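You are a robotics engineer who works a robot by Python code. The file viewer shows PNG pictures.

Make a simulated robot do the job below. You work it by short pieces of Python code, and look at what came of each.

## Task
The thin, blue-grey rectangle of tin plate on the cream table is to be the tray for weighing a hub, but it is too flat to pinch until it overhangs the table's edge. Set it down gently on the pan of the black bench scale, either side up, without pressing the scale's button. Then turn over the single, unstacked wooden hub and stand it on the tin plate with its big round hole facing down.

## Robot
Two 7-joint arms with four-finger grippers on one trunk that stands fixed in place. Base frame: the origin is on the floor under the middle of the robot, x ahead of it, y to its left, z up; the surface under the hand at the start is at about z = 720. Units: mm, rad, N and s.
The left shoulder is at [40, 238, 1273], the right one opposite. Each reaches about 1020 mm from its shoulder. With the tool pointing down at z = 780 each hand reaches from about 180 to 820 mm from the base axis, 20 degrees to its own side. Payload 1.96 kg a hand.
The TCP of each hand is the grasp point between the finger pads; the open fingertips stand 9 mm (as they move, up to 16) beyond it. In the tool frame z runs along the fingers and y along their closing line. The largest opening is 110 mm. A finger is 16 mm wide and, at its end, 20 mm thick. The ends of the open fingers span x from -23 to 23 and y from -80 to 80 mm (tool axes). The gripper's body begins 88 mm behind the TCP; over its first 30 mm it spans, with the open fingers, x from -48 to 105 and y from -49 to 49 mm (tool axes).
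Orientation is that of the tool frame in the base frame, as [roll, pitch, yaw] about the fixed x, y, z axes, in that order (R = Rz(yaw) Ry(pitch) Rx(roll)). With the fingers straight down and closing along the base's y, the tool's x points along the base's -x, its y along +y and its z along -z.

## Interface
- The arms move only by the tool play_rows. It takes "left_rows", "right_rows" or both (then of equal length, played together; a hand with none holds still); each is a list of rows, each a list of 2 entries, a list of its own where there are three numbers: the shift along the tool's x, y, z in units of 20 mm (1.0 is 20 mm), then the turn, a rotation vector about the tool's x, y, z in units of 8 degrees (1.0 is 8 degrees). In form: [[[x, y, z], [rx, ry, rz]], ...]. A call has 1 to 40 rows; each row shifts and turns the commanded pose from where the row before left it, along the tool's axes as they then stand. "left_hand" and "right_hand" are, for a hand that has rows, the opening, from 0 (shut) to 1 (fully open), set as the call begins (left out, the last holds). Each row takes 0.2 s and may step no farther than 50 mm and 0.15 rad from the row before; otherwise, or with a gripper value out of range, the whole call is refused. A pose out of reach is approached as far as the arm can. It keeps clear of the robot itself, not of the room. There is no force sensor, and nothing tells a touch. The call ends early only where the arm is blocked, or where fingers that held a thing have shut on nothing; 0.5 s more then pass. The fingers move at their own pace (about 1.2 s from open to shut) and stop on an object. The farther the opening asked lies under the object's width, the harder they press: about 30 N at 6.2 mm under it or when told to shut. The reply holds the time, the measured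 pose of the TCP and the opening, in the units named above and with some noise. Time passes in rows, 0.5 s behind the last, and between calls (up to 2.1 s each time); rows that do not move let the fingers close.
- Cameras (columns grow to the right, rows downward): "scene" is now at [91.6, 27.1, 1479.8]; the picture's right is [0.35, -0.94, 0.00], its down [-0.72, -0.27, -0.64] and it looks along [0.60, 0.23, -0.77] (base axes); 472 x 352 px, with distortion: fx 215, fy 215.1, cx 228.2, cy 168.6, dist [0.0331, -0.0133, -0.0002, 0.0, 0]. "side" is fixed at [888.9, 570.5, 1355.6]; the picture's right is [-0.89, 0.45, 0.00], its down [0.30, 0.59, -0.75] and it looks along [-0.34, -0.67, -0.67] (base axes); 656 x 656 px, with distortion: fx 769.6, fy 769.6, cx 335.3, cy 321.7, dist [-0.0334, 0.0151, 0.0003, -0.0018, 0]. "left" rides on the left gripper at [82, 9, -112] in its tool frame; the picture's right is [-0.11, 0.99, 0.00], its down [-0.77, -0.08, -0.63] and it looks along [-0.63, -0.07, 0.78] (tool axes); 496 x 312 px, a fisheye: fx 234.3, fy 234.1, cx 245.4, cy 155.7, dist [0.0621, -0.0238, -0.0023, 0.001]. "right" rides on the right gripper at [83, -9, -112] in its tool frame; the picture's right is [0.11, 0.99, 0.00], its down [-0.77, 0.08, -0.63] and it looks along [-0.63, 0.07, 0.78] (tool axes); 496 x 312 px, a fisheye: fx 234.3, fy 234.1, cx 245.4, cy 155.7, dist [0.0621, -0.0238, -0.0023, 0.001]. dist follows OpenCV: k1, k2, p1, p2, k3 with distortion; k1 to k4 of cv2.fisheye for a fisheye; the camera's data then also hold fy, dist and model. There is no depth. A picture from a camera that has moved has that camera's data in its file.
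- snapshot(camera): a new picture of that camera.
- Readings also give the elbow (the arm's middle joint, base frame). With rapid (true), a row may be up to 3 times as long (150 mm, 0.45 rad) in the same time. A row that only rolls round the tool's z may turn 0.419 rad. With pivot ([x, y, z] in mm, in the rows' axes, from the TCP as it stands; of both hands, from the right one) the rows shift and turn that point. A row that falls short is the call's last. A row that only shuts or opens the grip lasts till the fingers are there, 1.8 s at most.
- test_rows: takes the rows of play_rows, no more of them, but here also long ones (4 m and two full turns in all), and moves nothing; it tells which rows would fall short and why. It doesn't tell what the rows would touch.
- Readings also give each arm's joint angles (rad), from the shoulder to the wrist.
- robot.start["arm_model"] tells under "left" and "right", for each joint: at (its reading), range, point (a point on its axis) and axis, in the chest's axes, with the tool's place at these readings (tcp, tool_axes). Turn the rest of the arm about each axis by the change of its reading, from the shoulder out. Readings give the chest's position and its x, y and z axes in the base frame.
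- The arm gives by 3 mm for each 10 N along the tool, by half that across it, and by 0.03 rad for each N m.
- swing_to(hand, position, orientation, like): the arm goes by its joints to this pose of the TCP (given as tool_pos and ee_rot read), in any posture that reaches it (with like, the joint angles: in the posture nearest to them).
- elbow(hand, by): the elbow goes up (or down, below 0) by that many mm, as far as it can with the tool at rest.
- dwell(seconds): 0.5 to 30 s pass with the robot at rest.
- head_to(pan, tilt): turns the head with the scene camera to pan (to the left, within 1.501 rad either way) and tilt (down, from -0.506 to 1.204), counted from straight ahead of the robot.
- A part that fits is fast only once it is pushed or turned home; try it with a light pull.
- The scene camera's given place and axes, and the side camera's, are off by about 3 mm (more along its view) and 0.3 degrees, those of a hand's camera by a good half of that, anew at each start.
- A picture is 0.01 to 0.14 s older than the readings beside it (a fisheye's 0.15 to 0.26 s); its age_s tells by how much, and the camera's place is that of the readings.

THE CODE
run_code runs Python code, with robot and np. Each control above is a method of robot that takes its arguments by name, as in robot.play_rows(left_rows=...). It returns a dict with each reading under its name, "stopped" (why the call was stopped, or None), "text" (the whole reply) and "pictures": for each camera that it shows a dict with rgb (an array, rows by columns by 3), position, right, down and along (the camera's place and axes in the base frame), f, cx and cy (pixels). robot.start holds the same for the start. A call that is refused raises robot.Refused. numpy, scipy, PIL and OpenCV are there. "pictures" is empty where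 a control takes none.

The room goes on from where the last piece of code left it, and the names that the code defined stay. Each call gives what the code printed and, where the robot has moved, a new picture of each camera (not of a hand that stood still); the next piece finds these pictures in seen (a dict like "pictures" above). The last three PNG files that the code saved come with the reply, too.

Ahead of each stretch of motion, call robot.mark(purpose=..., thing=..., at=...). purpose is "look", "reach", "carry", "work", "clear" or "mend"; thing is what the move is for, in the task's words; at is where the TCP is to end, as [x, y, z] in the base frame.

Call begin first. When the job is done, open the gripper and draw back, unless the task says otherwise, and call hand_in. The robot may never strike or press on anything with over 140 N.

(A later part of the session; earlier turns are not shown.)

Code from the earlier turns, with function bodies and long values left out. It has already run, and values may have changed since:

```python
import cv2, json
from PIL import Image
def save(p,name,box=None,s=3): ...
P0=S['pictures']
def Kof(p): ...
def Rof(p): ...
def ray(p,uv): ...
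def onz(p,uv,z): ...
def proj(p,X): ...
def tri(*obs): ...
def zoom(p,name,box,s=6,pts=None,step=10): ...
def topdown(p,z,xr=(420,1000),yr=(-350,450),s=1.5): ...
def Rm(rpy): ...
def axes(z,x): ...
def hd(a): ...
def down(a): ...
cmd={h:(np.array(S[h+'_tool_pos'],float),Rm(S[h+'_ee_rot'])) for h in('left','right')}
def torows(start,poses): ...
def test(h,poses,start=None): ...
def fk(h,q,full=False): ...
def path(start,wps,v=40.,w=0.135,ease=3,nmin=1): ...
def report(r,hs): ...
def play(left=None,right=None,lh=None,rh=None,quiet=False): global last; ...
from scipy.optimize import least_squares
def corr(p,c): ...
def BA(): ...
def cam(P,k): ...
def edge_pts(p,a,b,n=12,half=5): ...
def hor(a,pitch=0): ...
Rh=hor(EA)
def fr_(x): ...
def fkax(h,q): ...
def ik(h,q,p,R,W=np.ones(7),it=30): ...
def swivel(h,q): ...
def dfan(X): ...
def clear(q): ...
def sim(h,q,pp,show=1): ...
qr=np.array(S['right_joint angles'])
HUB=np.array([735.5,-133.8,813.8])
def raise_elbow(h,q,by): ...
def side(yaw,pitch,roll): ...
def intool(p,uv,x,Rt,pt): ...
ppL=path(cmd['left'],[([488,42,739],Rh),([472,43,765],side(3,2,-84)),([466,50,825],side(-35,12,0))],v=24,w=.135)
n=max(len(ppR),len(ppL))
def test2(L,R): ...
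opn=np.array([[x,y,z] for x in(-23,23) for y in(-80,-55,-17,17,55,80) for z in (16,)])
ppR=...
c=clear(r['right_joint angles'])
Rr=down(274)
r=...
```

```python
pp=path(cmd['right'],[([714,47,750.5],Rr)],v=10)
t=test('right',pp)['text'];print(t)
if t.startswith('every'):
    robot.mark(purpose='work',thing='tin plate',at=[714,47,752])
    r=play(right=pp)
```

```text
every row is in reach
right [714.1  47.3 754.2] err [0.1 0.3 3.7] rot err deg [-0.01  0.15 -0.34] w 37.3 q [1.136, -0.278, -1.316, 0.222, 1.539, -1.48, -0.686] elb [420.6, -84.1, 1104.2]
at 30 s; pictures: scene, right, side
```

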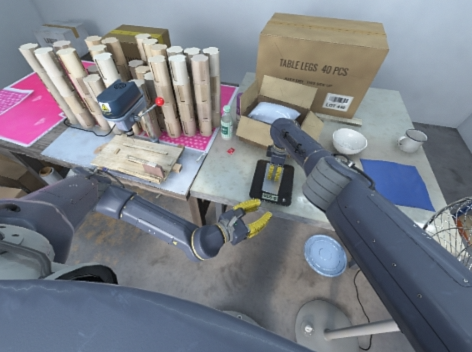

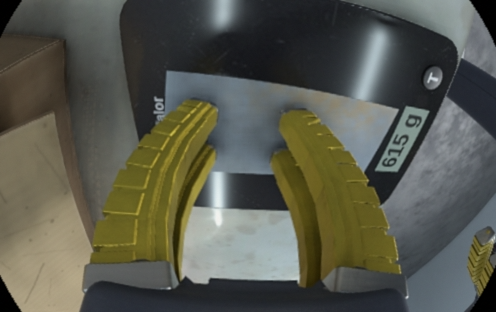

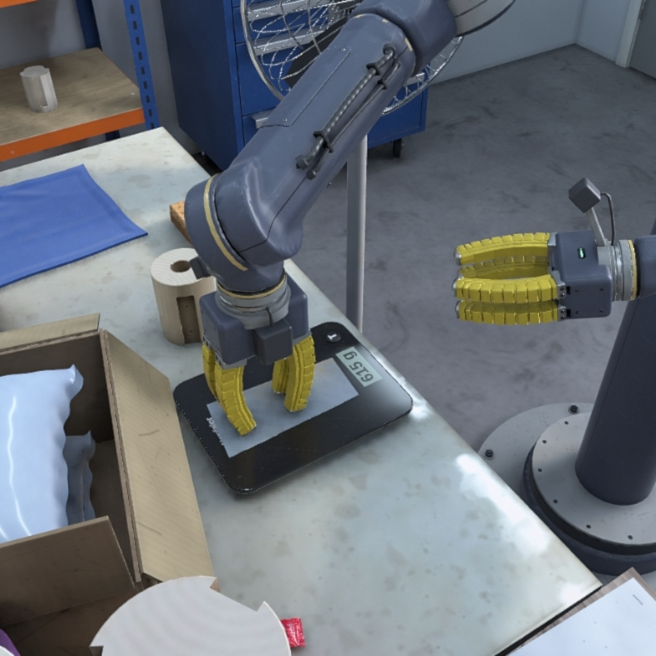

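```python
P9=dict(seen)
rtc=cam(P0,'right');sdc=cam(P0,'side')
def circ(p,c,z,r0=35):
    g=p['rgb'].astype(np.float32).mean(2);out=[]
    for a in range(0,360,10):
        rr=np.arange(r0-5,r0+5,.2);X=np.array([c[0],c[1],z])+rr[:,None]*hd(a);uv=proj(p,X).astype(np.float32)
        pr=cv2.remap(g,uv[None,:,0],uv[None,:,1],cv2.INTER_CUBIC)[0];gr=np.convolve(-np.gradient(pr),np.ones(5),'same');out.append(X[gr.argmax()])
    out=np.array(out);s=least_squares(lambda x:np.linalg.norm(out[:,:2]-x[:2],axis=1)-x[2],[c[0],c[1],r0],loss='soft_l1');return s.x
print(circ(rtc,HUB,813.8),circ(sdc,HUB,813.8))
def oncyl(p,uv,c=HUB,R=35):
    o,d=ray(p,uv);a=d[:2]@d[:2];b=2*(o[:2]-c[:2])@d[:2];k=(o[:2]-c[:2])@(o[:2]-c[:2])-R*R;t=(-b-np.sqrt(b*b-4*a*k))/2/a;X=o+t*d
    return round(np.degrees(np.arctan2(X[1]-c[1],X[0]-c[0]))%360,1),round(X[2],1)
print([oncyl(sdc,u) for u in[(175.5,297.5),(193.3,295),(184.5,345.5),(201,343)]])
print([oncyl(rtc,u) for u in[(279,63),(284,76),(267.3,62),(270,78)]])
ql=np.array(last['left_joint angles']);qr=np.array(last['right_joint angles'])
pp=path(cmd['left'],[([670,-83,802],side(-38,12,0)),([735,-134,787],side(-38,12,0))]);q0=sim('left',ql,pp,3)
for sg in(-1,1):
  pq=path(pp[-1],[([728,-125,850],side(-38,12,0)),([695,-50,905],side(-15,2,90*sg)),([670,50,920],side(3,-12,180*sg))]);q=sim('left',q0,pq,3)
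pp=path(cmd['right'],[([705,47,820],down(274)),([670,50,1070],down(243)),([670,50,965],down(243)),([712,47,812],down(243))]);q=sim('right',qr,pp,3)
```

```text
[ 735.505 -133.329   35.014] [ 735.25  -133.368   34.881]
[(np.float64(58.7), np.float64(795.7)), (np.float64(91.9), np.float64(795.8)), (np.float64(58.9), np.float64(720.9)), (np.float64(91.4), np.float64(721.1))]
[(np.float64(179.0), np.float64(730.2)), (np.float64(180.7), np.float64(797.8)), (np.float64(211.7), np.float64(724.7)), (np.float64(215.9), np.float64(804.0))]
0 [477.  44. 825.] q [ 0.73  0.69 -1.79  2.03 -0.62 -1.09 -1.06] elb [277. 493. 998.] sw 88 
3 [559.  -7. 818.] q [ 0.83  0.54 -1.77  1.81 -0.57 -0.96 -1.04] elb [ 329.  438. 1002.] sw 86 
6 [649. -68. 805.] q [ 0.91  0.35 -1.75  1.49 -0.62 -0.78 -0.97] elb [ 374.  360. 1007.] sw 85 
9 [ 726. -126.  789.] q [ 0.94  0.14 -1.73  1.09 -0.81 -0.58 -0.81] elb [ 394.  267. 1007.] sw 84 
10 [ 735. -134.  787.] q [ 0.94  0.11 -1.72  1.02 -0.85 -0.55 -0.77] elb [ 394.  253. 1006.] sw 84 
0 [ 734. -132.  800.] q [ 0.96  0.13 -1.72  1.08 -0.78 -0.57 -0.83] elb [ 399.  262. 1013.] sw 84 
3 [ 723. -117.  862.] q [ 0.97  0.23 -1.65  1.32 -0.57 -0.66 -0.88] elb [ 401.  306. 1024.] sw 81 
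6 [ 715. -100.  882.] q [ 0.83  0.25 -1.44  1.4  -0.64 -0.7  -0.63] elb [366. 317. 983.] sw 68 
9 [707. -83. 894.] q [ 0.7   0.24 -1.25  1.46 -0.68 -0.75 -0.39] elb [328. 312. 944.] sw 55 
12 [700. -64. 901.] q [ 0.57  0.2  -1.08  1.51 -0.68 -0.8  -0.18] elb [290. 296. 911.] sw 43 
15 [693. -44. 907.] q [ 0.45  0.15 -0.92  1.56 -0.72 -0.79  0.07] elb [252. 278. 885.] sw 33 
18 [686. -21. 912.] q [ 0.34  0.1  -0.76  1.56 -1.01 -0.65  0.5 ] elb [210. 258. 863.] sw 22 
21 [680.   4. 917.] q [ 0.26  0.04 -0.63  1.56 -1.28 -0.59  1.  ] elb [178. 234. 851.] sw 14 
24 [674.  31. 919.] q [ 0.21 -0.01 -0.56  1.56 -1.42 -0.62  1.47] elb [159. 218. 846.] sw 8 
27 [670.  50. 920.] q [ 0.18 -0.03 -0.51  1.58 -1.45 -0.65  1.73] elb [148. 207. 843.] sw 5 
0 [ 734. -132.  800.] q [ 0.96  0.13 -1.72  1.08 -0.78 -0.57 -0.83] elb [ 399.  262. 1013.] sw 84 
3 [ 723. -117.  863.] q [ 1.09  0.21 -1.82  1.35 -0.38 -0.78 -1.17] elb [ 426.  299. 1063.] sw 91 
6 [714. -99. 883.] q [ 1.18  0.21 -1.94  1.47 -0.16 -1.06 -1.47] elb [ 442.  300. 1095.] sw 97 
9 [706. -81. 895.] q [ 1.23  0.19 -2.02  1.53 -0.05 -1.3  -1.71] elb [ 449.  294. 1111.] sw 102 
12 [699. -61. 902.] q [ 1.25  0.18 -2.11  1.56 -0.   -1.52 -1.93] elb [ 452.  288. 1117.] sw 106 
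15 [692. -40. 908.] q [ 1.27  0.16 -2.17  1.58  0.09 -1.72 -2.18] elb [ 456.  283. 1124.] sw 110 
18 [685. -17. 913.] q [ 1.29  0.15 -2.22  1.61  0.25 -1.91 -2.45] elb [ 459.  277. 1131.] sw 112 
21 [679.   7. 917.] q [ 1.3   0.13 -2.27  1.61  0.37 -2.1  -2.68] elb [ 459.  272. 1132.] sw 115 
24 [673.  32. 919.] q [ 1.29  0.13 -2.32  1.6   0.46 -2.28 -2.9 ] elb [ 458.  271. 1129.] sw 118 
27 [670.  50. 920.] q [ 1.29  0.13 -2.37  1.58  0.5  -2.4  -3.03] elb [ 457.  272. 1126.] sw 121 
0 [712.  47. 763.] q [ 1.13 -0.2  -1.32  0.41  1.54 -1.55 -0.57] elb [ 429. -119. 1096.] sw 66 [187, 233, 425]
3 [699.  47. 862.] q [ 1.19 -0.03 -1.29  0.87  1.69 -1.86 -0.11] elb [ 453. -193. 1117.] sw 67 [154, 157, 420]
6 [684.  48. 974.] q [ 1.33  0.04 -1.3   1.09  1.93 -2.07  0.33] elb [ 472. -223. 1174.] sw 70 [128, 129, 416]
9 [ 670.   50. 1068.] q [ 1.49  0.07 -1.36  1.17  2.17 -2.15  0.73] elb [ 483. -235. 1246.] sw 77 [135, 146, 416]
12 [670.  50. 955.] q [ 1.31  0.06 -1.35  1.14  1.92 -2.02  0.62] elb [ 471. -231. 1167.] sw 73 [120, 120, 413]
15 [697.  48. 847.] q [ 1.18 -0.04 -1.32  0.85  1.67 -1.82  0.33] elb [ 450. -190. 1112.] sw 67 [156, 160, 421]
17 [712.  47. 812.] q [ 1.16 -0.11 -1.31  0.65  1.6  -1.71  0.16] elb [ 443. -159. 1106.] sw 66 [171, 192, 425]
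at 30 s; pictures: none, as the robot has not moved
```

```python
HUB=np.array([735.4,-133.4,813.8]);Rg=side(-43,12,0);G=np.array([735.4,-133.4,787.5])+1.5*hd(-43)
ppR=path(cmd['right'],[([712,47,790],down(274)),([700,47,880],down(265)),([670,50,1065],down(241.5))],v=36)
ppL=[cmd['left']]*4+path(cmd['left'],[([575,8,820],side(-41,12,0)),(G-72*Rg[:,2],Rg)],v=32)
t=test2(ppL,ppR);print(t,len(ppL),len(ppR))
if t.startswith('every'):
    robot.mark(purpose='clear',thing='tin plate',at=[670,50,1065])
    r=play(right=ppR[:4])
    robot.mark(purpose='reach',thing='wooden hub',at=G.tolist())
    r=play(left=ppL[4:],right=ppR[4:],lh=104,rh=104);print(clear(r['right_joint angles']))
```

```text
every row is in reach 15 11
right [705.2  47.6 854.4] err [ 1.5  0.6 -1.4] rot err deg [-0.24 -0.31  0.16] w 36.7 q [1.196, -0.049, -1.316, 0.819, 1.681, -1.817, -0.124] elb [454.0, -184.7, 1121.0]
left [684.7 -85.8 801. ] err [-0.3  0.6 -1.5] rot err deg [-0.01 -0.28  0.39] w 103.5 q [0.944, 0.297, -1.749, 1.318, -0.831, -0.586, -0.834] elb [385.3, 335.2, 1013.5]
right [ 670.6   51.  1064.9] err [ 0.6  1.  -0.1] rot err deg [-0.14 -0.03 -0.04] w 104.7 q [1.503, 0.066, -1.382, 1.166, 2.164, -2.121, 0.742] elb [480.9, -232.6, 1250.3]
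[136, 147, 417]
at 34 s; pictures: scene, right, left, side
```

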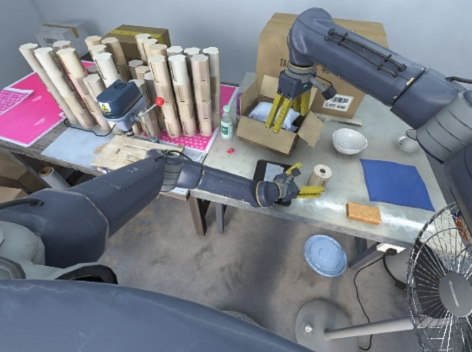

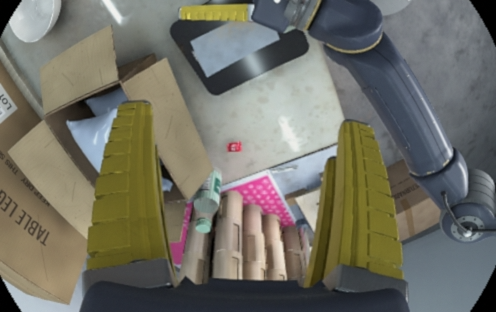

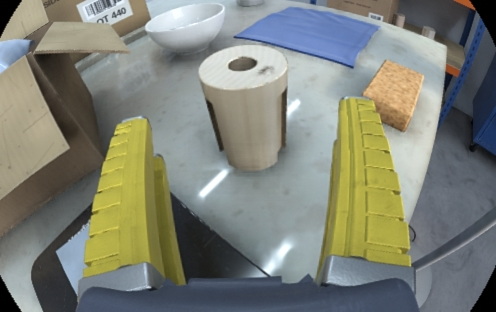

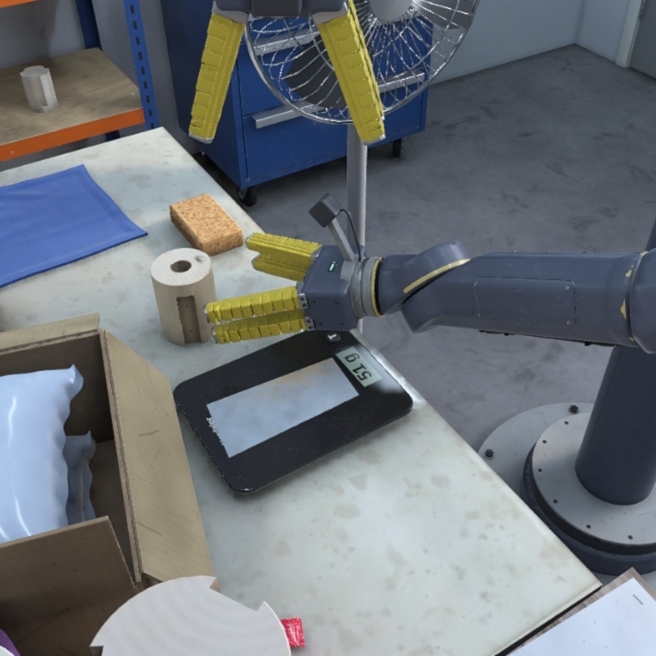

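```python
P10=dict(seen)
print(circ(cam(P10,'left'),HUB,813.8))
Image.fromarray(topdown(cam(P10,'side'),738,(540,820),(-70,160),4)).save('a.png')
zoom(P10['left'],'b.png',(180,30,310,180),6,pts=[HUB+35*hd(a) for a in range(0,360,20)]+[HUB*[1,1,0]+[0,0,720]+35*hd(a) for a in range(0,360,20)])
```

```text
[ 735.901 -134.102   34.702]
at 34 s; pictures: a.png, b.png
```

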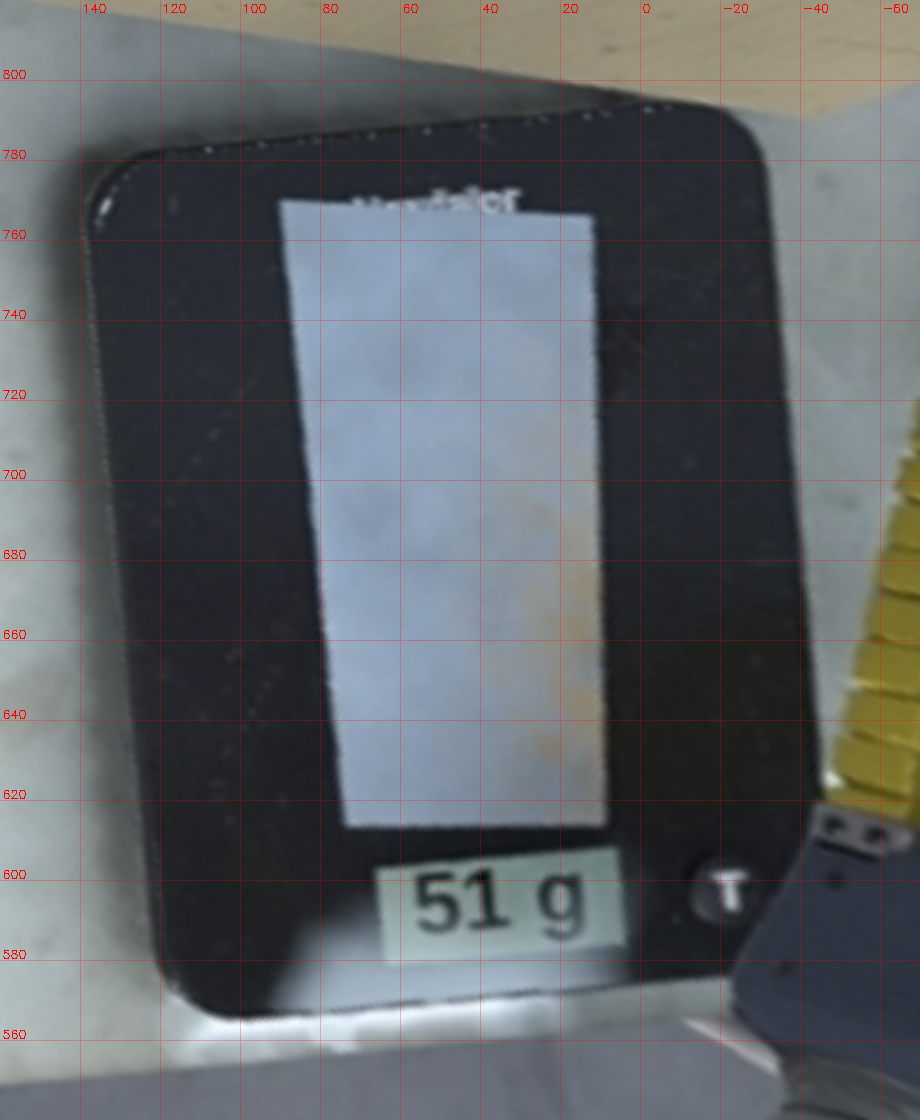

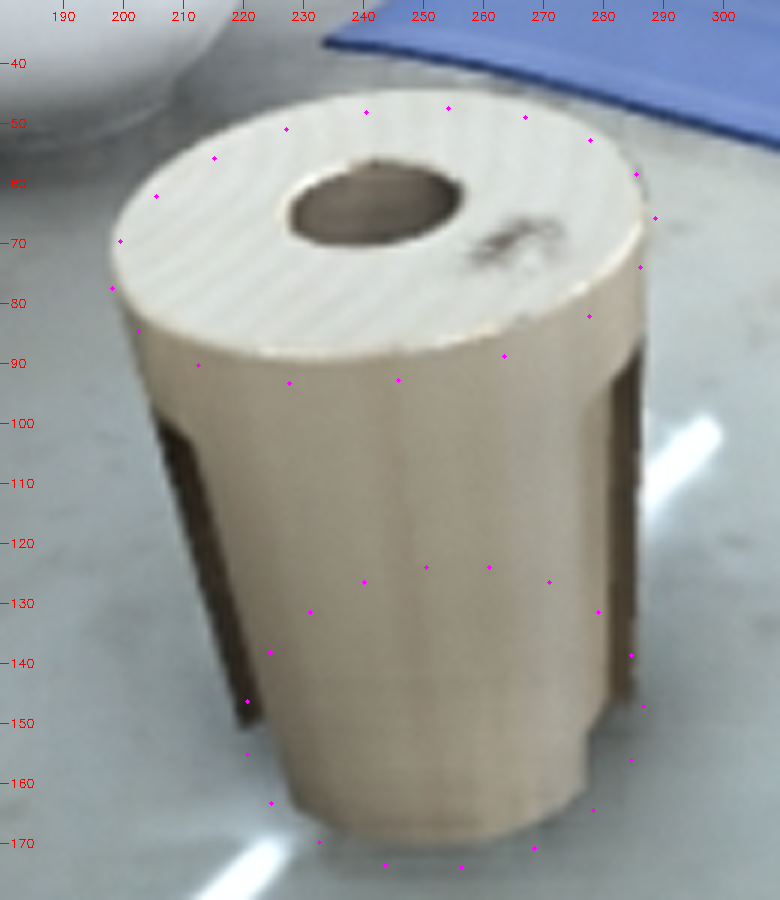

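```python
G2=G+3.5*hd(-43)+[0,0,1]
r=play(left=path(cmd['left'],[(G2,Rg)],v=20,ease=3))
r=play(left=[cmd['left']],lh=58)
```

```text
left [ 740.6 -135.8  788.3] err [ 1.5  1.  -0.2] rot err deg [ 0.06 -0.26  0.44] w 103.5 q [0.942, 0.106, -1.702, 0.97, -1.11, -0.447, -0.597] elb [396.7, 253.7, 1011.2]
left [ 740.1 -136.6  788.7] err [1.  0.2 0.2] rot err deg [-0.03 -0.26  0.27] w 70.0 q [0.941, 0.106, -1.702, 0.97, -1.108, -0.447, -0.599] elb [396.0, 251.2, 1009.6]
at 37 s; pictures: scene, left, side
```

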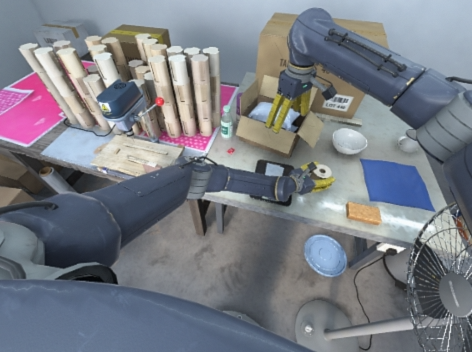

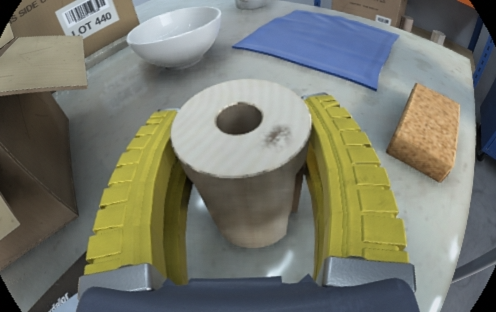

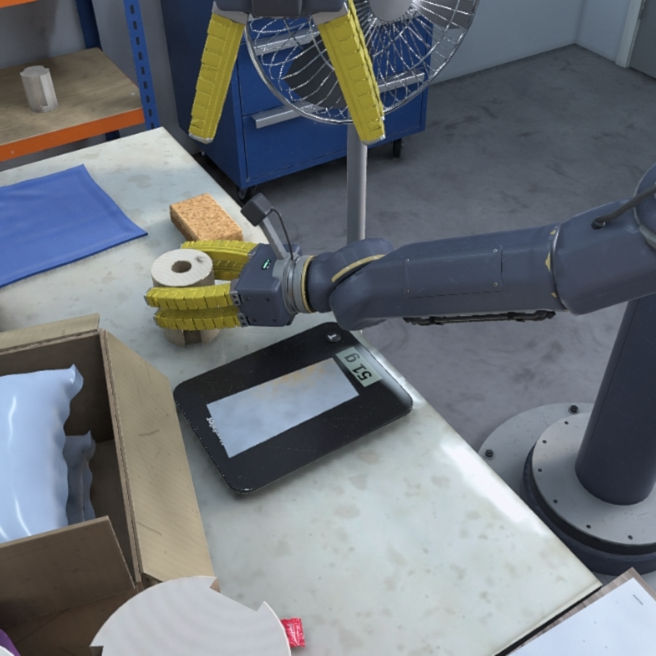

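```python
P11=dict(seen);rg=last
ql=np.array(last['left_joint angles'])
LHO=side(3,-12,-180)
pp=path(cmd['left'],[(G2+[0,0,28],Rg),([725,-118,862],side(-37,10,-14)),([697,-45,900],side(-15,2,-90)),([673,50,915],LHO)],v=28,w=.135)
print(len(pp),test('left',pp)['text']);q=sim('left',ql,pp,3)
camb=np.array([[x,y,z] for x in(60,108) for y in(-12,30) for z in(-92,-145)]+[[x,y,z] for x in(-48,48) for y in(-49,49) for z in(-88,-170)])
rf=cmd['right'][0]+np.array([[x,y,z] for x in(-23,0,23) for y in(-80,-52,52,80) for z in(12,-30)])@cmd['right'][1].T
print([(int((p+camb@R.T)[:,2].min()),int(np.linalg.norm((p+camb@R.T)[:,None]-rf[None],axis=2).min())) for p,R in pp])
```

```text
28 every row is in reach
0 [ 739. -137.  798.] q [ 0.96  0.12 -1.7   1.01 -1.05 -0.44 -0.66] elb [ 399.  259. 1014.] sw 84 
3 [ 726. -120.  860.] q [ 0.97  0.22 -1.63  1.3  -0.57 -0.62 -0.86] elb [ 402.  304. 1024.] sw 80 
6 [715. -98. 878.] q [ 0.83  0.26 -1.43  1.4  -0.63 -0.67 -0.62] elb [364. 319. 981.] sw 67 
9 [708. -78. 889.] q [ 0.68  0.24 -1.23  1.46 -0.69 -0.72 -0.38] elb [324. 314. 940.] sw 55 
12 [701. -59. 896.] q [ 0.55  0.2  -1.06  1.51 -0.69 -0.77 -0.17] elb [285. 297. 907.] sw 42 
15 [695. -37. 902.] q [ 0.44  0.15 -0.89  1.55 -0.75 -0.75  0.08] elb [246. 278. 882.] sw 31 
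18 [688. -15. 907.] q [ 0.33  0.09 -0.73  1.55 -1.05 -0.61  0.52] elb [205. 256. 861.] sw 21 
21 [682.   9. 912.] q [ 0.25  0.03 -0.61  1.54 -1.33 -0.56  1.03] elb [176. 232. 850.] sw 13 
24 [676.  33. 914.] q [ 0.21 -0.01 -0.55  1.55 -1.46 -0.61  1.5 ] elb [159. 216. 846.] sw 8 
27 [673.  50. 915.] q [ 0.18 -0.04 -0.5   1.56 -1.48 -0.64  1.76] elb [149. 205. 844.] sw 4 
[(768, 137), (787, 122), (805, 101), (818, 89), (819, 84), (819, 82), (819, 75), (820, 68), (821, 67), (824, 72), (828, 80), (832, 90), (838, 98), (845, 107), (853, 106), (846, 110), (838, 117), (830, 123), (824, 113), (816, 105), (805, 99), (795, 96), (788, 95), (782, 95), (779, 99), (778, 105), (778, 110), (779, 112)]
at 37 s; pictures: scene, side
```

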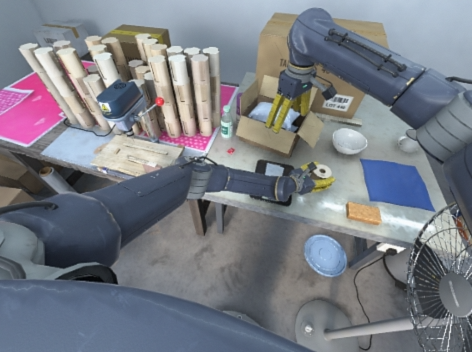

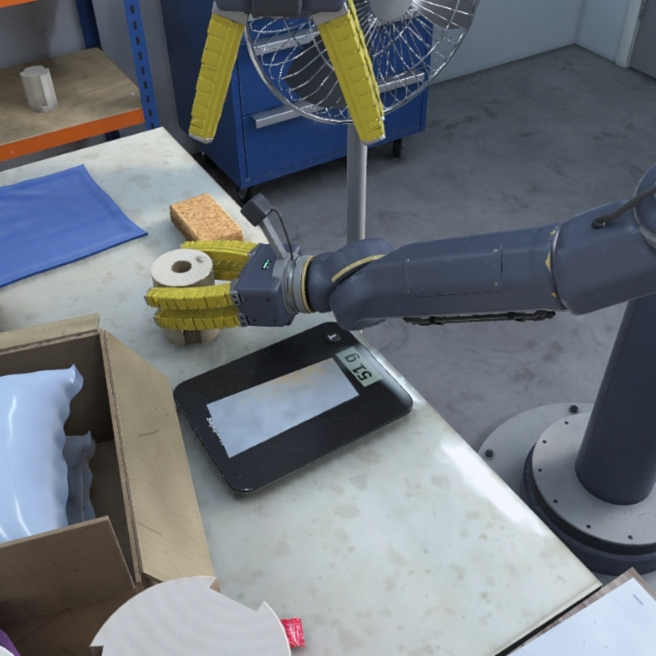

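```python
robot.mark(purpose='work',thing='wooden hub',at=[673,50,915])
r=play(left=pp)
```

```text
left [712.2 -88.4 885.8] err [  39.2 -138.4  -29.2] rot err deg [134.87 -24.87  -5.44] w 58.5 q [0.785, 0.265, -1.372, 1.429, -0.642, -0.717, -0.492] elb [353.1, 321.4, 969.5]
STOPPED stopped in row 9 (left hand): the held thing left the tool; the commanded pose is now the measured one clock: 39.0
left_tool_pos: [712.2, -88.4, 885.8]
left_ee_rot: [1.664, -0.825, 0.979]
left_width: 58.5
left_joint angles: [0.785, 0.265, -1.372, 1.429, -0.642, -0.717, -0.492]
left_elbow: [353.1, 321.4, 969.5]
right_tool_pos: [670.6, 51.1, 1064.8]
right_ee_rot: [-3.14, -0.001, -2.069]
right_width: 104.7
right_joint angles: [1.503, 0.066, -1.382, 1.168, 2.164, -2.121, 0.742]
right_elbow: [480.9, -232.6, 1250.3]
left joints allow a turn about the tool's z of: [3.665, -3.84]
chest position: [-0.2, -0.5, 1272.6]
chest axes: [[1.0, 0.0, -0.0001], [0.0, 1.0, 0.0], [0.0001, 0.0, 1.0]]
head pan, tilt: [0.361, 0.881]
stopped in row 9 (left hand): the held thing left the tool; the commanded pose is now the measured one
at 39 s; pictures: scene, left, side
```

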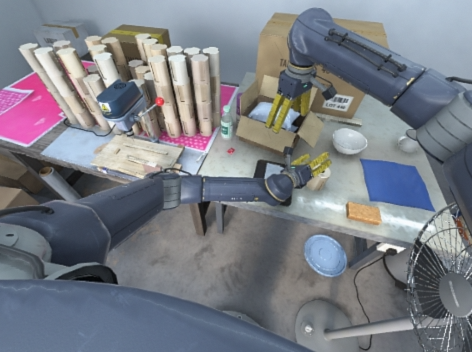

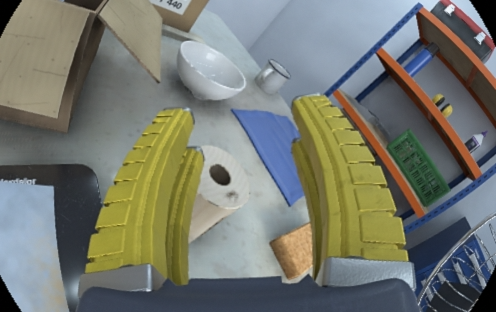

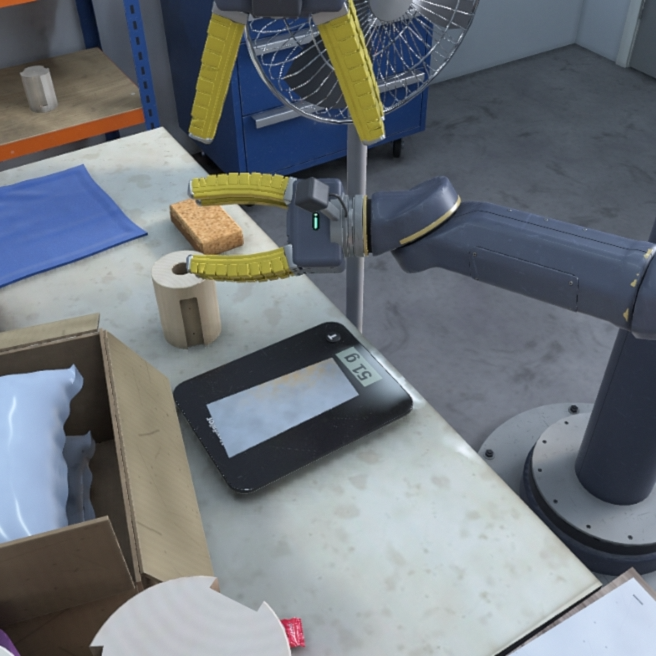

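```python
P12=dict(seen)
cmd['left']=(np.array(last['left_tool_pos']),Rm(last['left_ee_rot']))
print(rg['text'])
for P in (P10,P11,P12): print(circ(cam(P,'side'),HUB+[0,2,0],813.8))
Rt=Rm(rg['left_ee_rot']);pt=np.array(rg['left_tool_pos'])
X=onz(cam(P11,'left'),(239.5,117.5),813.8);print(X,Rt.T@(X-[0,0,25]-pt))
print(onz(cam(P12,'left'),(220,174.5),813.8))
zoom(P11['left'],'a.png',(110,60,390,260),5)
zoom(P11['side'],'b.png',(130,225,270,360),8)
zoom(P12['side'],'c.png',(130,225,270,360),8)
```

```text
clock: 36.9
left_tool_pos: [740.1, -136.6, 788.7]
left_ee_rot: [-3.128, -1.365, -0.759]
left_width: 70.0
left_joint angles: [0.941, 0.106, -1.702, 0.97, -1.108, -0.447, -0.599]
left_elbow: [396.0, 251.2, 1009.6]
right_tool_pos: [670.5, 51.1, 1064.8]
right_ee_rot: [-3.14, -0.002, -2.069]
right_width: 104.7
right_joint angles: [1.503, 0.066, -1.382, 1.166, 2.164, -2.121, 0.742]
right_elbow: [480.9, -232.6, 1250.3]
left joints allow a turn about the tool's z of: [2.967, -6.283]
chest position: [-0.3, -0.5, 1272.6]
chest axes: [[1.0, 0.0, 0.0], [0.0, 1.0, 0.0], [0.0, 0.0, 1.0]]
head pan, tilt: [0.361, 0.881]
[ 735.156 -133.274   34.84 ]
[ 734.885 -132.029   34.862]
[ 735.276 -128.515   34.843]
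[ 735.934 -133.61   813.8  ] [-0.94   0.63  -5.002]
[ 734.915 -126.631  813.8  ]
at 39 s; pictures: a.png, b.png, c.png
```

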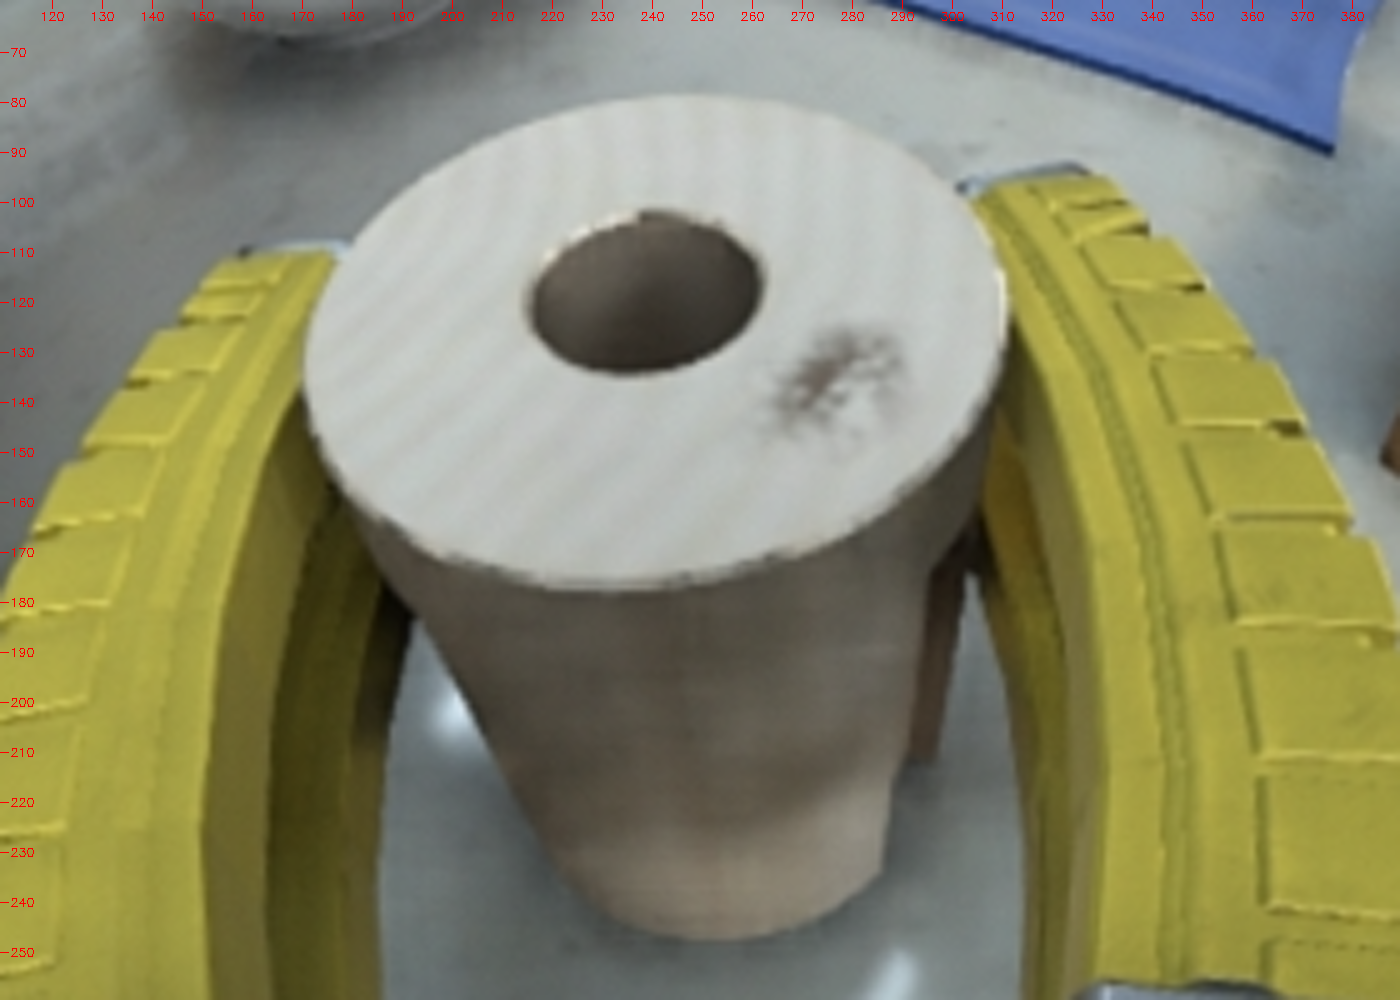

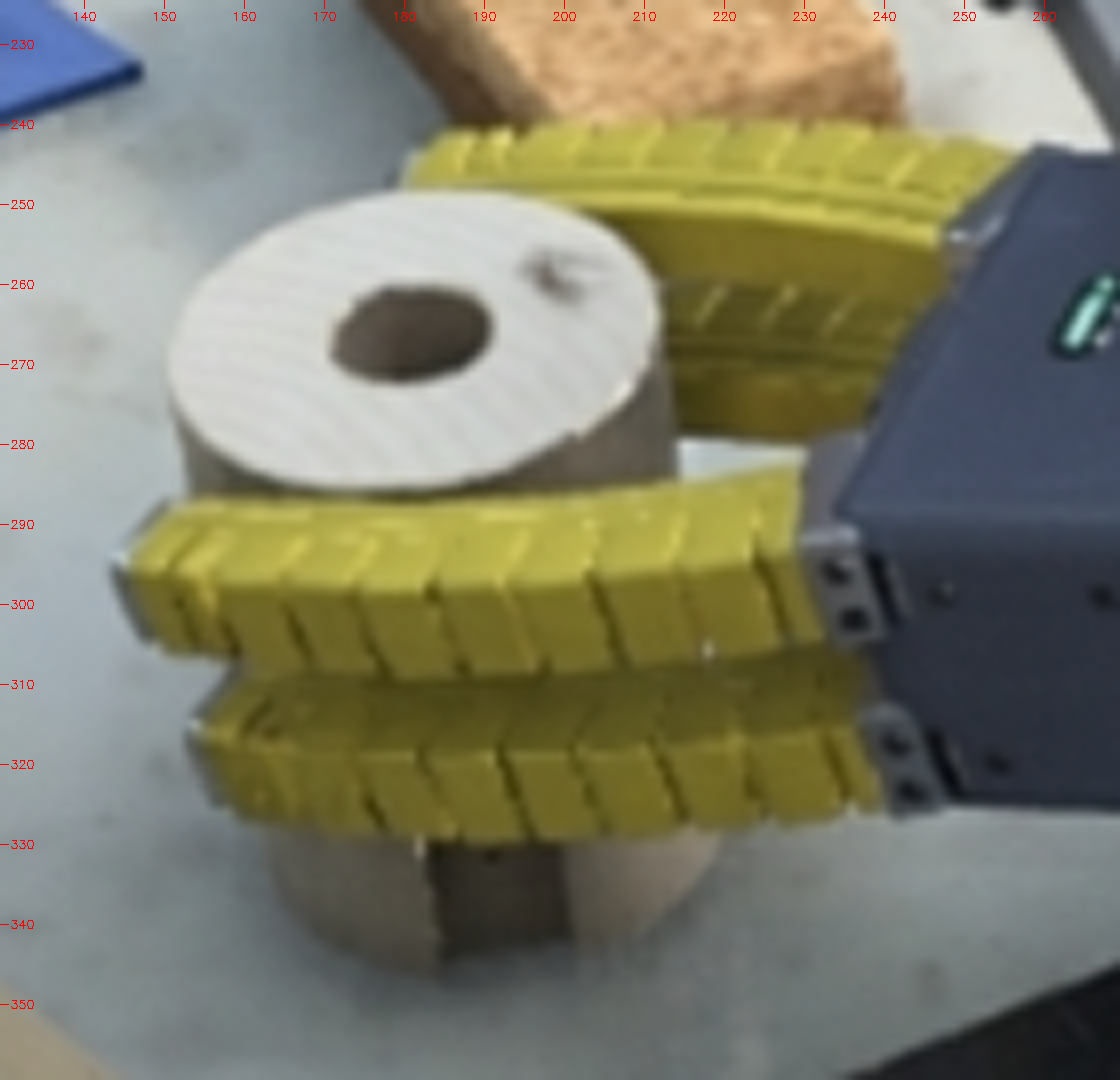

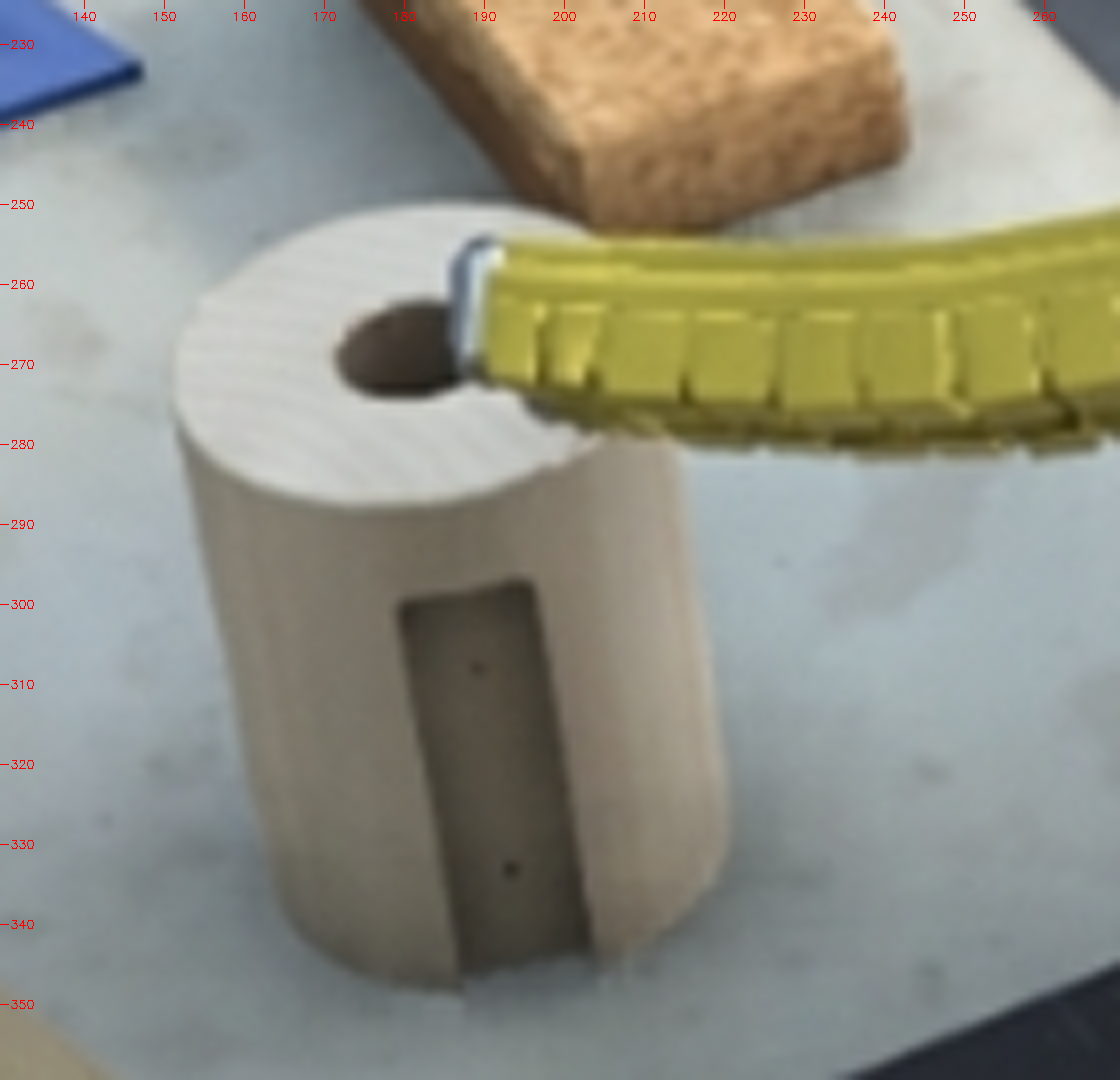

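```python
HUB=np.array([735.5,-128.8,813.8])
sl=[oncyl(cam(P12,'side'),u,HUB) for u in[(179,299.7),(196,296.8),(187.3,348),(203.5,344.8)]];print(sl)
yw=np.mean([s[0] for s in sl])-120;print(yw)
Rg=side(yw,12,0);G=np.array([HUB[0],HUB[1],787.])-[1.2,0.6,0]
pp=path(cmd['left'],[([726,-117,868],side(yw+1,11,-4)),(G+[-1,1,35],Rg),(G,Rg)],v=20,w=.12)
fp=np.array([[x,y,z] for x in(-23,0,23) for z,ys in((12,(52,78)),(-15,(44,70)),(-45,(36,60)),(-88,(0,25,49))) for s in(-1,1) for y in s*np.array(ys)])
for p,R in pp:
    W=p+fp@R.T;d=np.hypot(np.maximum(np.linalg.norm(W[:,:2]-HUB[:2],axis=1)-35,0),np.maximum(W[:,2]-814,0));print(p.round(),d.min().round(),end='; ')
t=test('left',pp)['text'];print(t)
```

```text
[(np.float64(62.8), np.float64(796.3)), (np.float64(94.4), np.float64(796.2)), (np.float64(61.8), np.float64(721.1)), (np.float64(93.8), np.float64(721.7))]
-41.8
[713. -90. 886.] 29.0; [714. -93. 885.] 29.0; [716. -97. 884.] 30.0; [ 718. -101.  882.] 31.0; [ 720. -106.  879.] 32.0; [ 722. -110.  875.] 32.0; [ 725. -115.  871.] 32.0; [ 728. -121.  860.] 26.0; [ 731. -125.  843.] 16.0; [ 733. -128.  824.] 13.0; [ 734. -129.  806.] 11.0; [ 734. -129.  793.] 10.0; [ 734. -129.  787.] 9.0; every row is in reach
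at 39 s; pictures: scene, side
```

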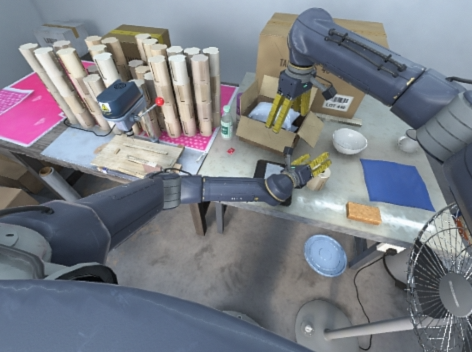

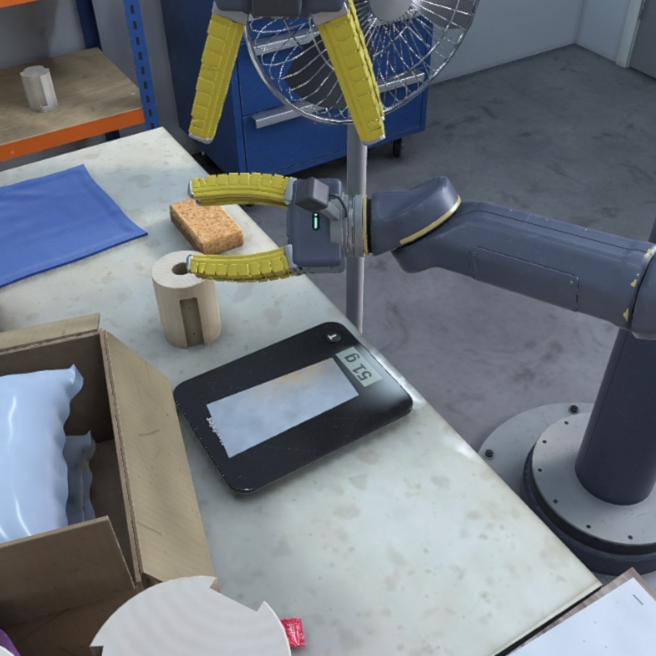

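```python
robot.mark(purpose='mend',thing='wooden hub',at=G.tolist())
r=play(left=pp,lh=110)
```

```text
left [ 733.2 -128.5  786.7] err [-1.1  0.9 -0.3] rot err deg [-0.04  0.06  0.  ] w 110.0 q [0.932, 0.129, -1.696, 1.018, -1.038, -0.466, -0.667] elb [391.9, 264.8, 1007.4]
at 42 s; pictures: scene, left, side
```

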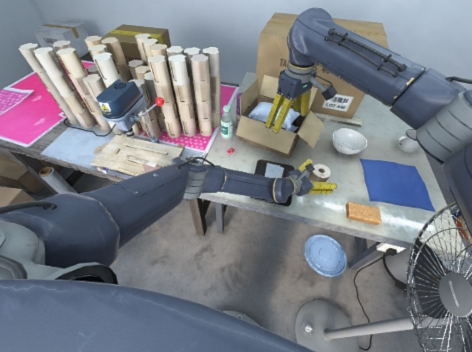

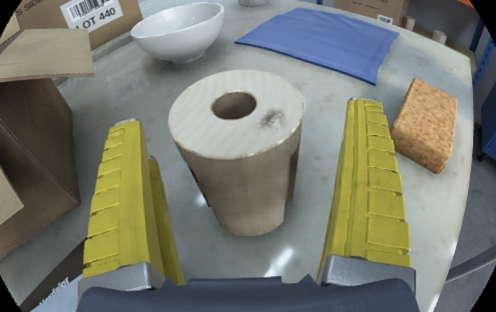

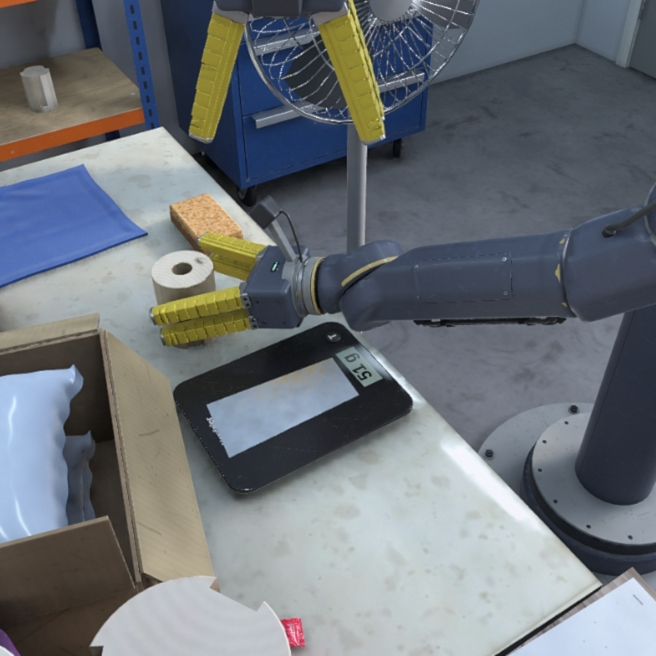

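```python
G3=G+[2.5,0,0]
r=play(left=[(G3,Rg)]*9,lh=0)
```

```text
left [ 737.  -128.4  787.2] err [0.2 1.  0.2] rot err deg [-0.07  0.17  0.13] w 69.6 q [0.935, 0.126, -1.695, 1.004, -1.052, -0.456, -0.653] elb [393.5, 261.9, 1005.1]
at 44 s; pictures: scene, left, side
```

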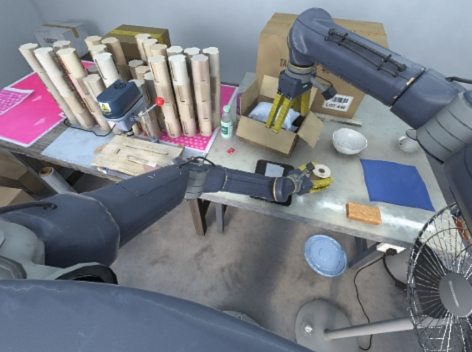

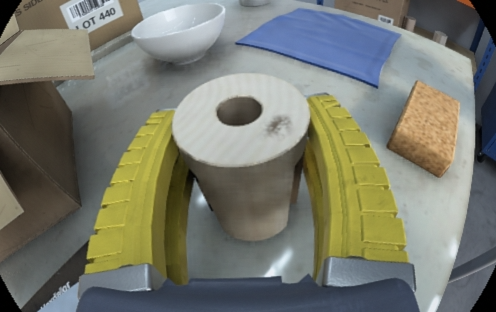

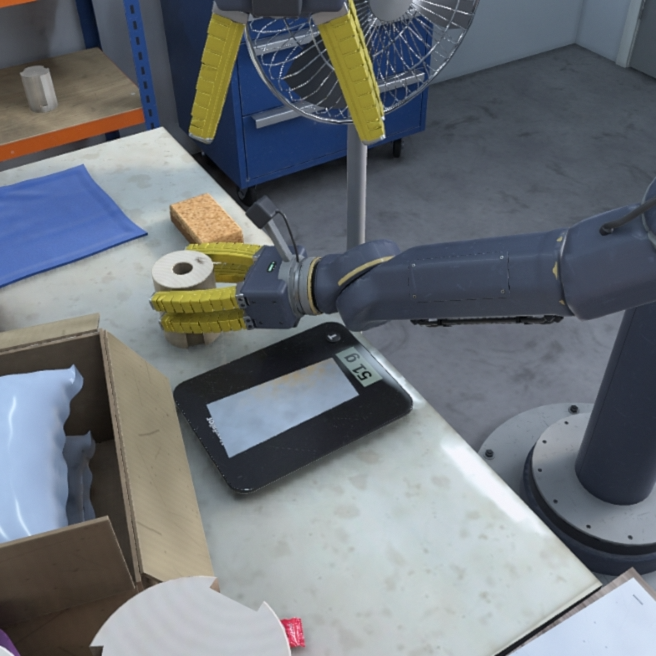

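```python
P13=dict(seen)
robot.mark(purpose='work',thing='wooden hub',at=[673,50,915])
r=play(left=[(G3+[0,0,z],Rg) for z in(2,5,8,10)])
```

```text
left [ 738.  -128.2  797.7] err [1.2 1.2 0.7] rot err deg [-0.16  0.09  0.13] w 69.6 q [0.949, 0.14, -1.695, 1.04, -0.988, -0.459, -0.709] elb [397.2, 266.6, 1012.7]
at 45 s; pictures: scene, left, side
```

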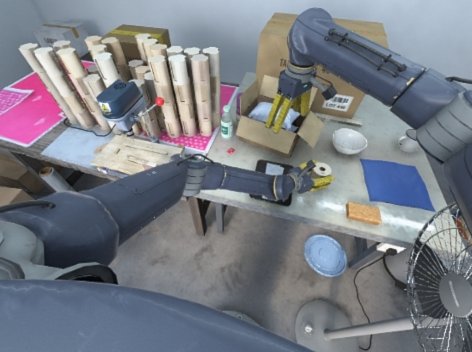

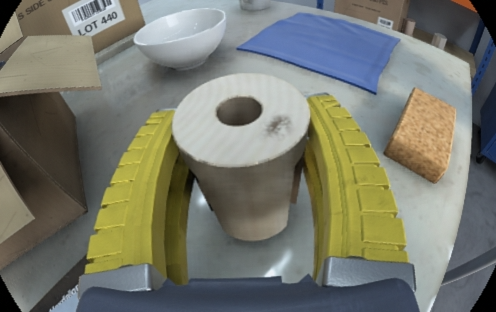

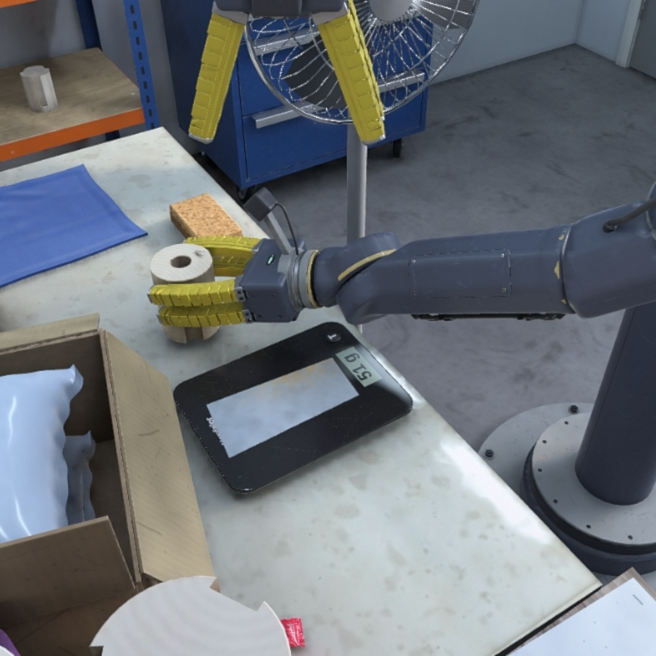

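```python
P14=dict(seen)
def hole(p,box=(205,85,275,140)):
    g=p['rgb'].astype(float).mean(2)[box[1]:box[3],box[0]:box[2]];m=(g<(np.percentile(g,80)+np.percentile(g,10))/2).astype(np.uint8)
    n,l,st,c=cv2.connectedComponentsWithStats(m);i=1+st[1:,4].argmax();return (c[i]+box[:2]).round(1),st[i,4]
print(hole(P13['left']),hole(P14['left']))
h0=hole(P14['left'])[0]
pp=path(cmd['left'],[(G3+[0,0,32],Rg),([724,-112,860],side(-36,10,-14)),([697,-45,898],side(-15,2,-90)),([671,50,915],LHO)],v=20,w=.125)
print(len(pp),test('left',pp)['text'])
if np.linalg.norm(h0-hole(P13['left'])[0])<1.5:
    r=play(left=pp[:6]);print(hole(r['pictures']['left']) if 'left' in r['pictures'] else r['pictures'].keys())
```

```text
(array([238.9, 110.9]), np.int32(1063)) (array([238.8, 111. ]), np.int32(1066))
30 every row is in reach
left [ 720.2 -100.2  867.9] err [ 0.7  3.1 -0.2] rot err deg [ 0.    0.06 -0.22] w 69.6 q [0.906, 0.257, -1.543, 1.36, -0.595, -0.668, -0.731] elb [384.0, 320.2, 1006.0]
dict_keys([])
at 47 s; pictures: scene, left, side
```

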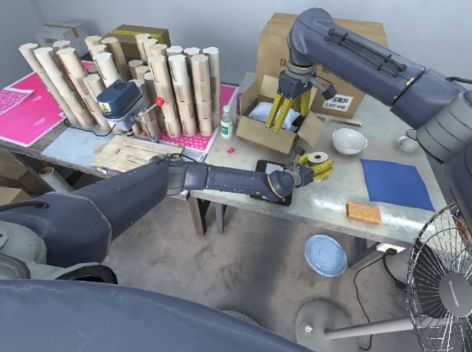

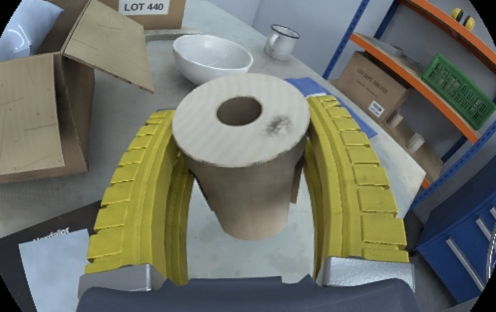

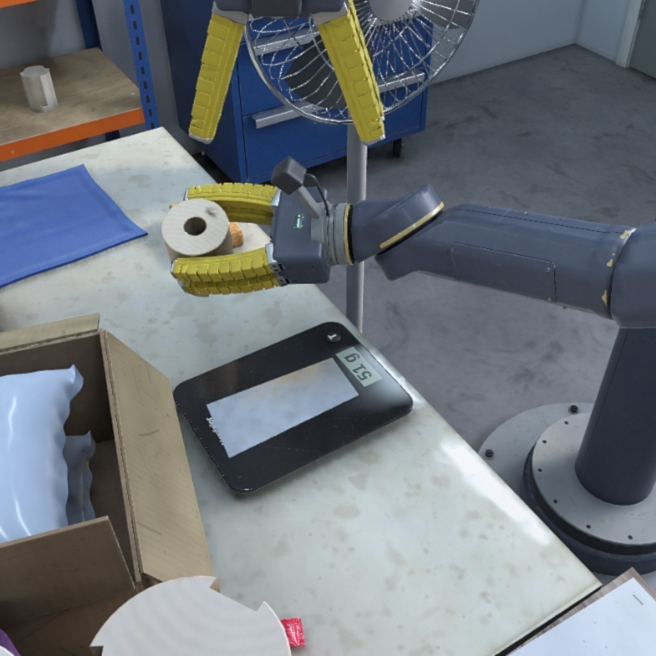

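```python
print(hole(seen['left']))
pp=path(cmd['left'],[([697,-45,898],side(-15,2,-90)),([671,50,915],LHO)],v=20,w=.125)
r=play(left=pp)
```

```text
(array([239., 111.]), np.int32(1062))
left [671.6  51.5 914.8] err [ 0.6  1.5 -0.2] rot err deg [ 0.11 -0.01  0.22] w 69.6 q [0.192, -0.017, -0.534, 1.557, -1.452, -0.684, 1.772] elb [154.6, 215.0, 843.8]
at 52 s; pictures: scene, left, side
```

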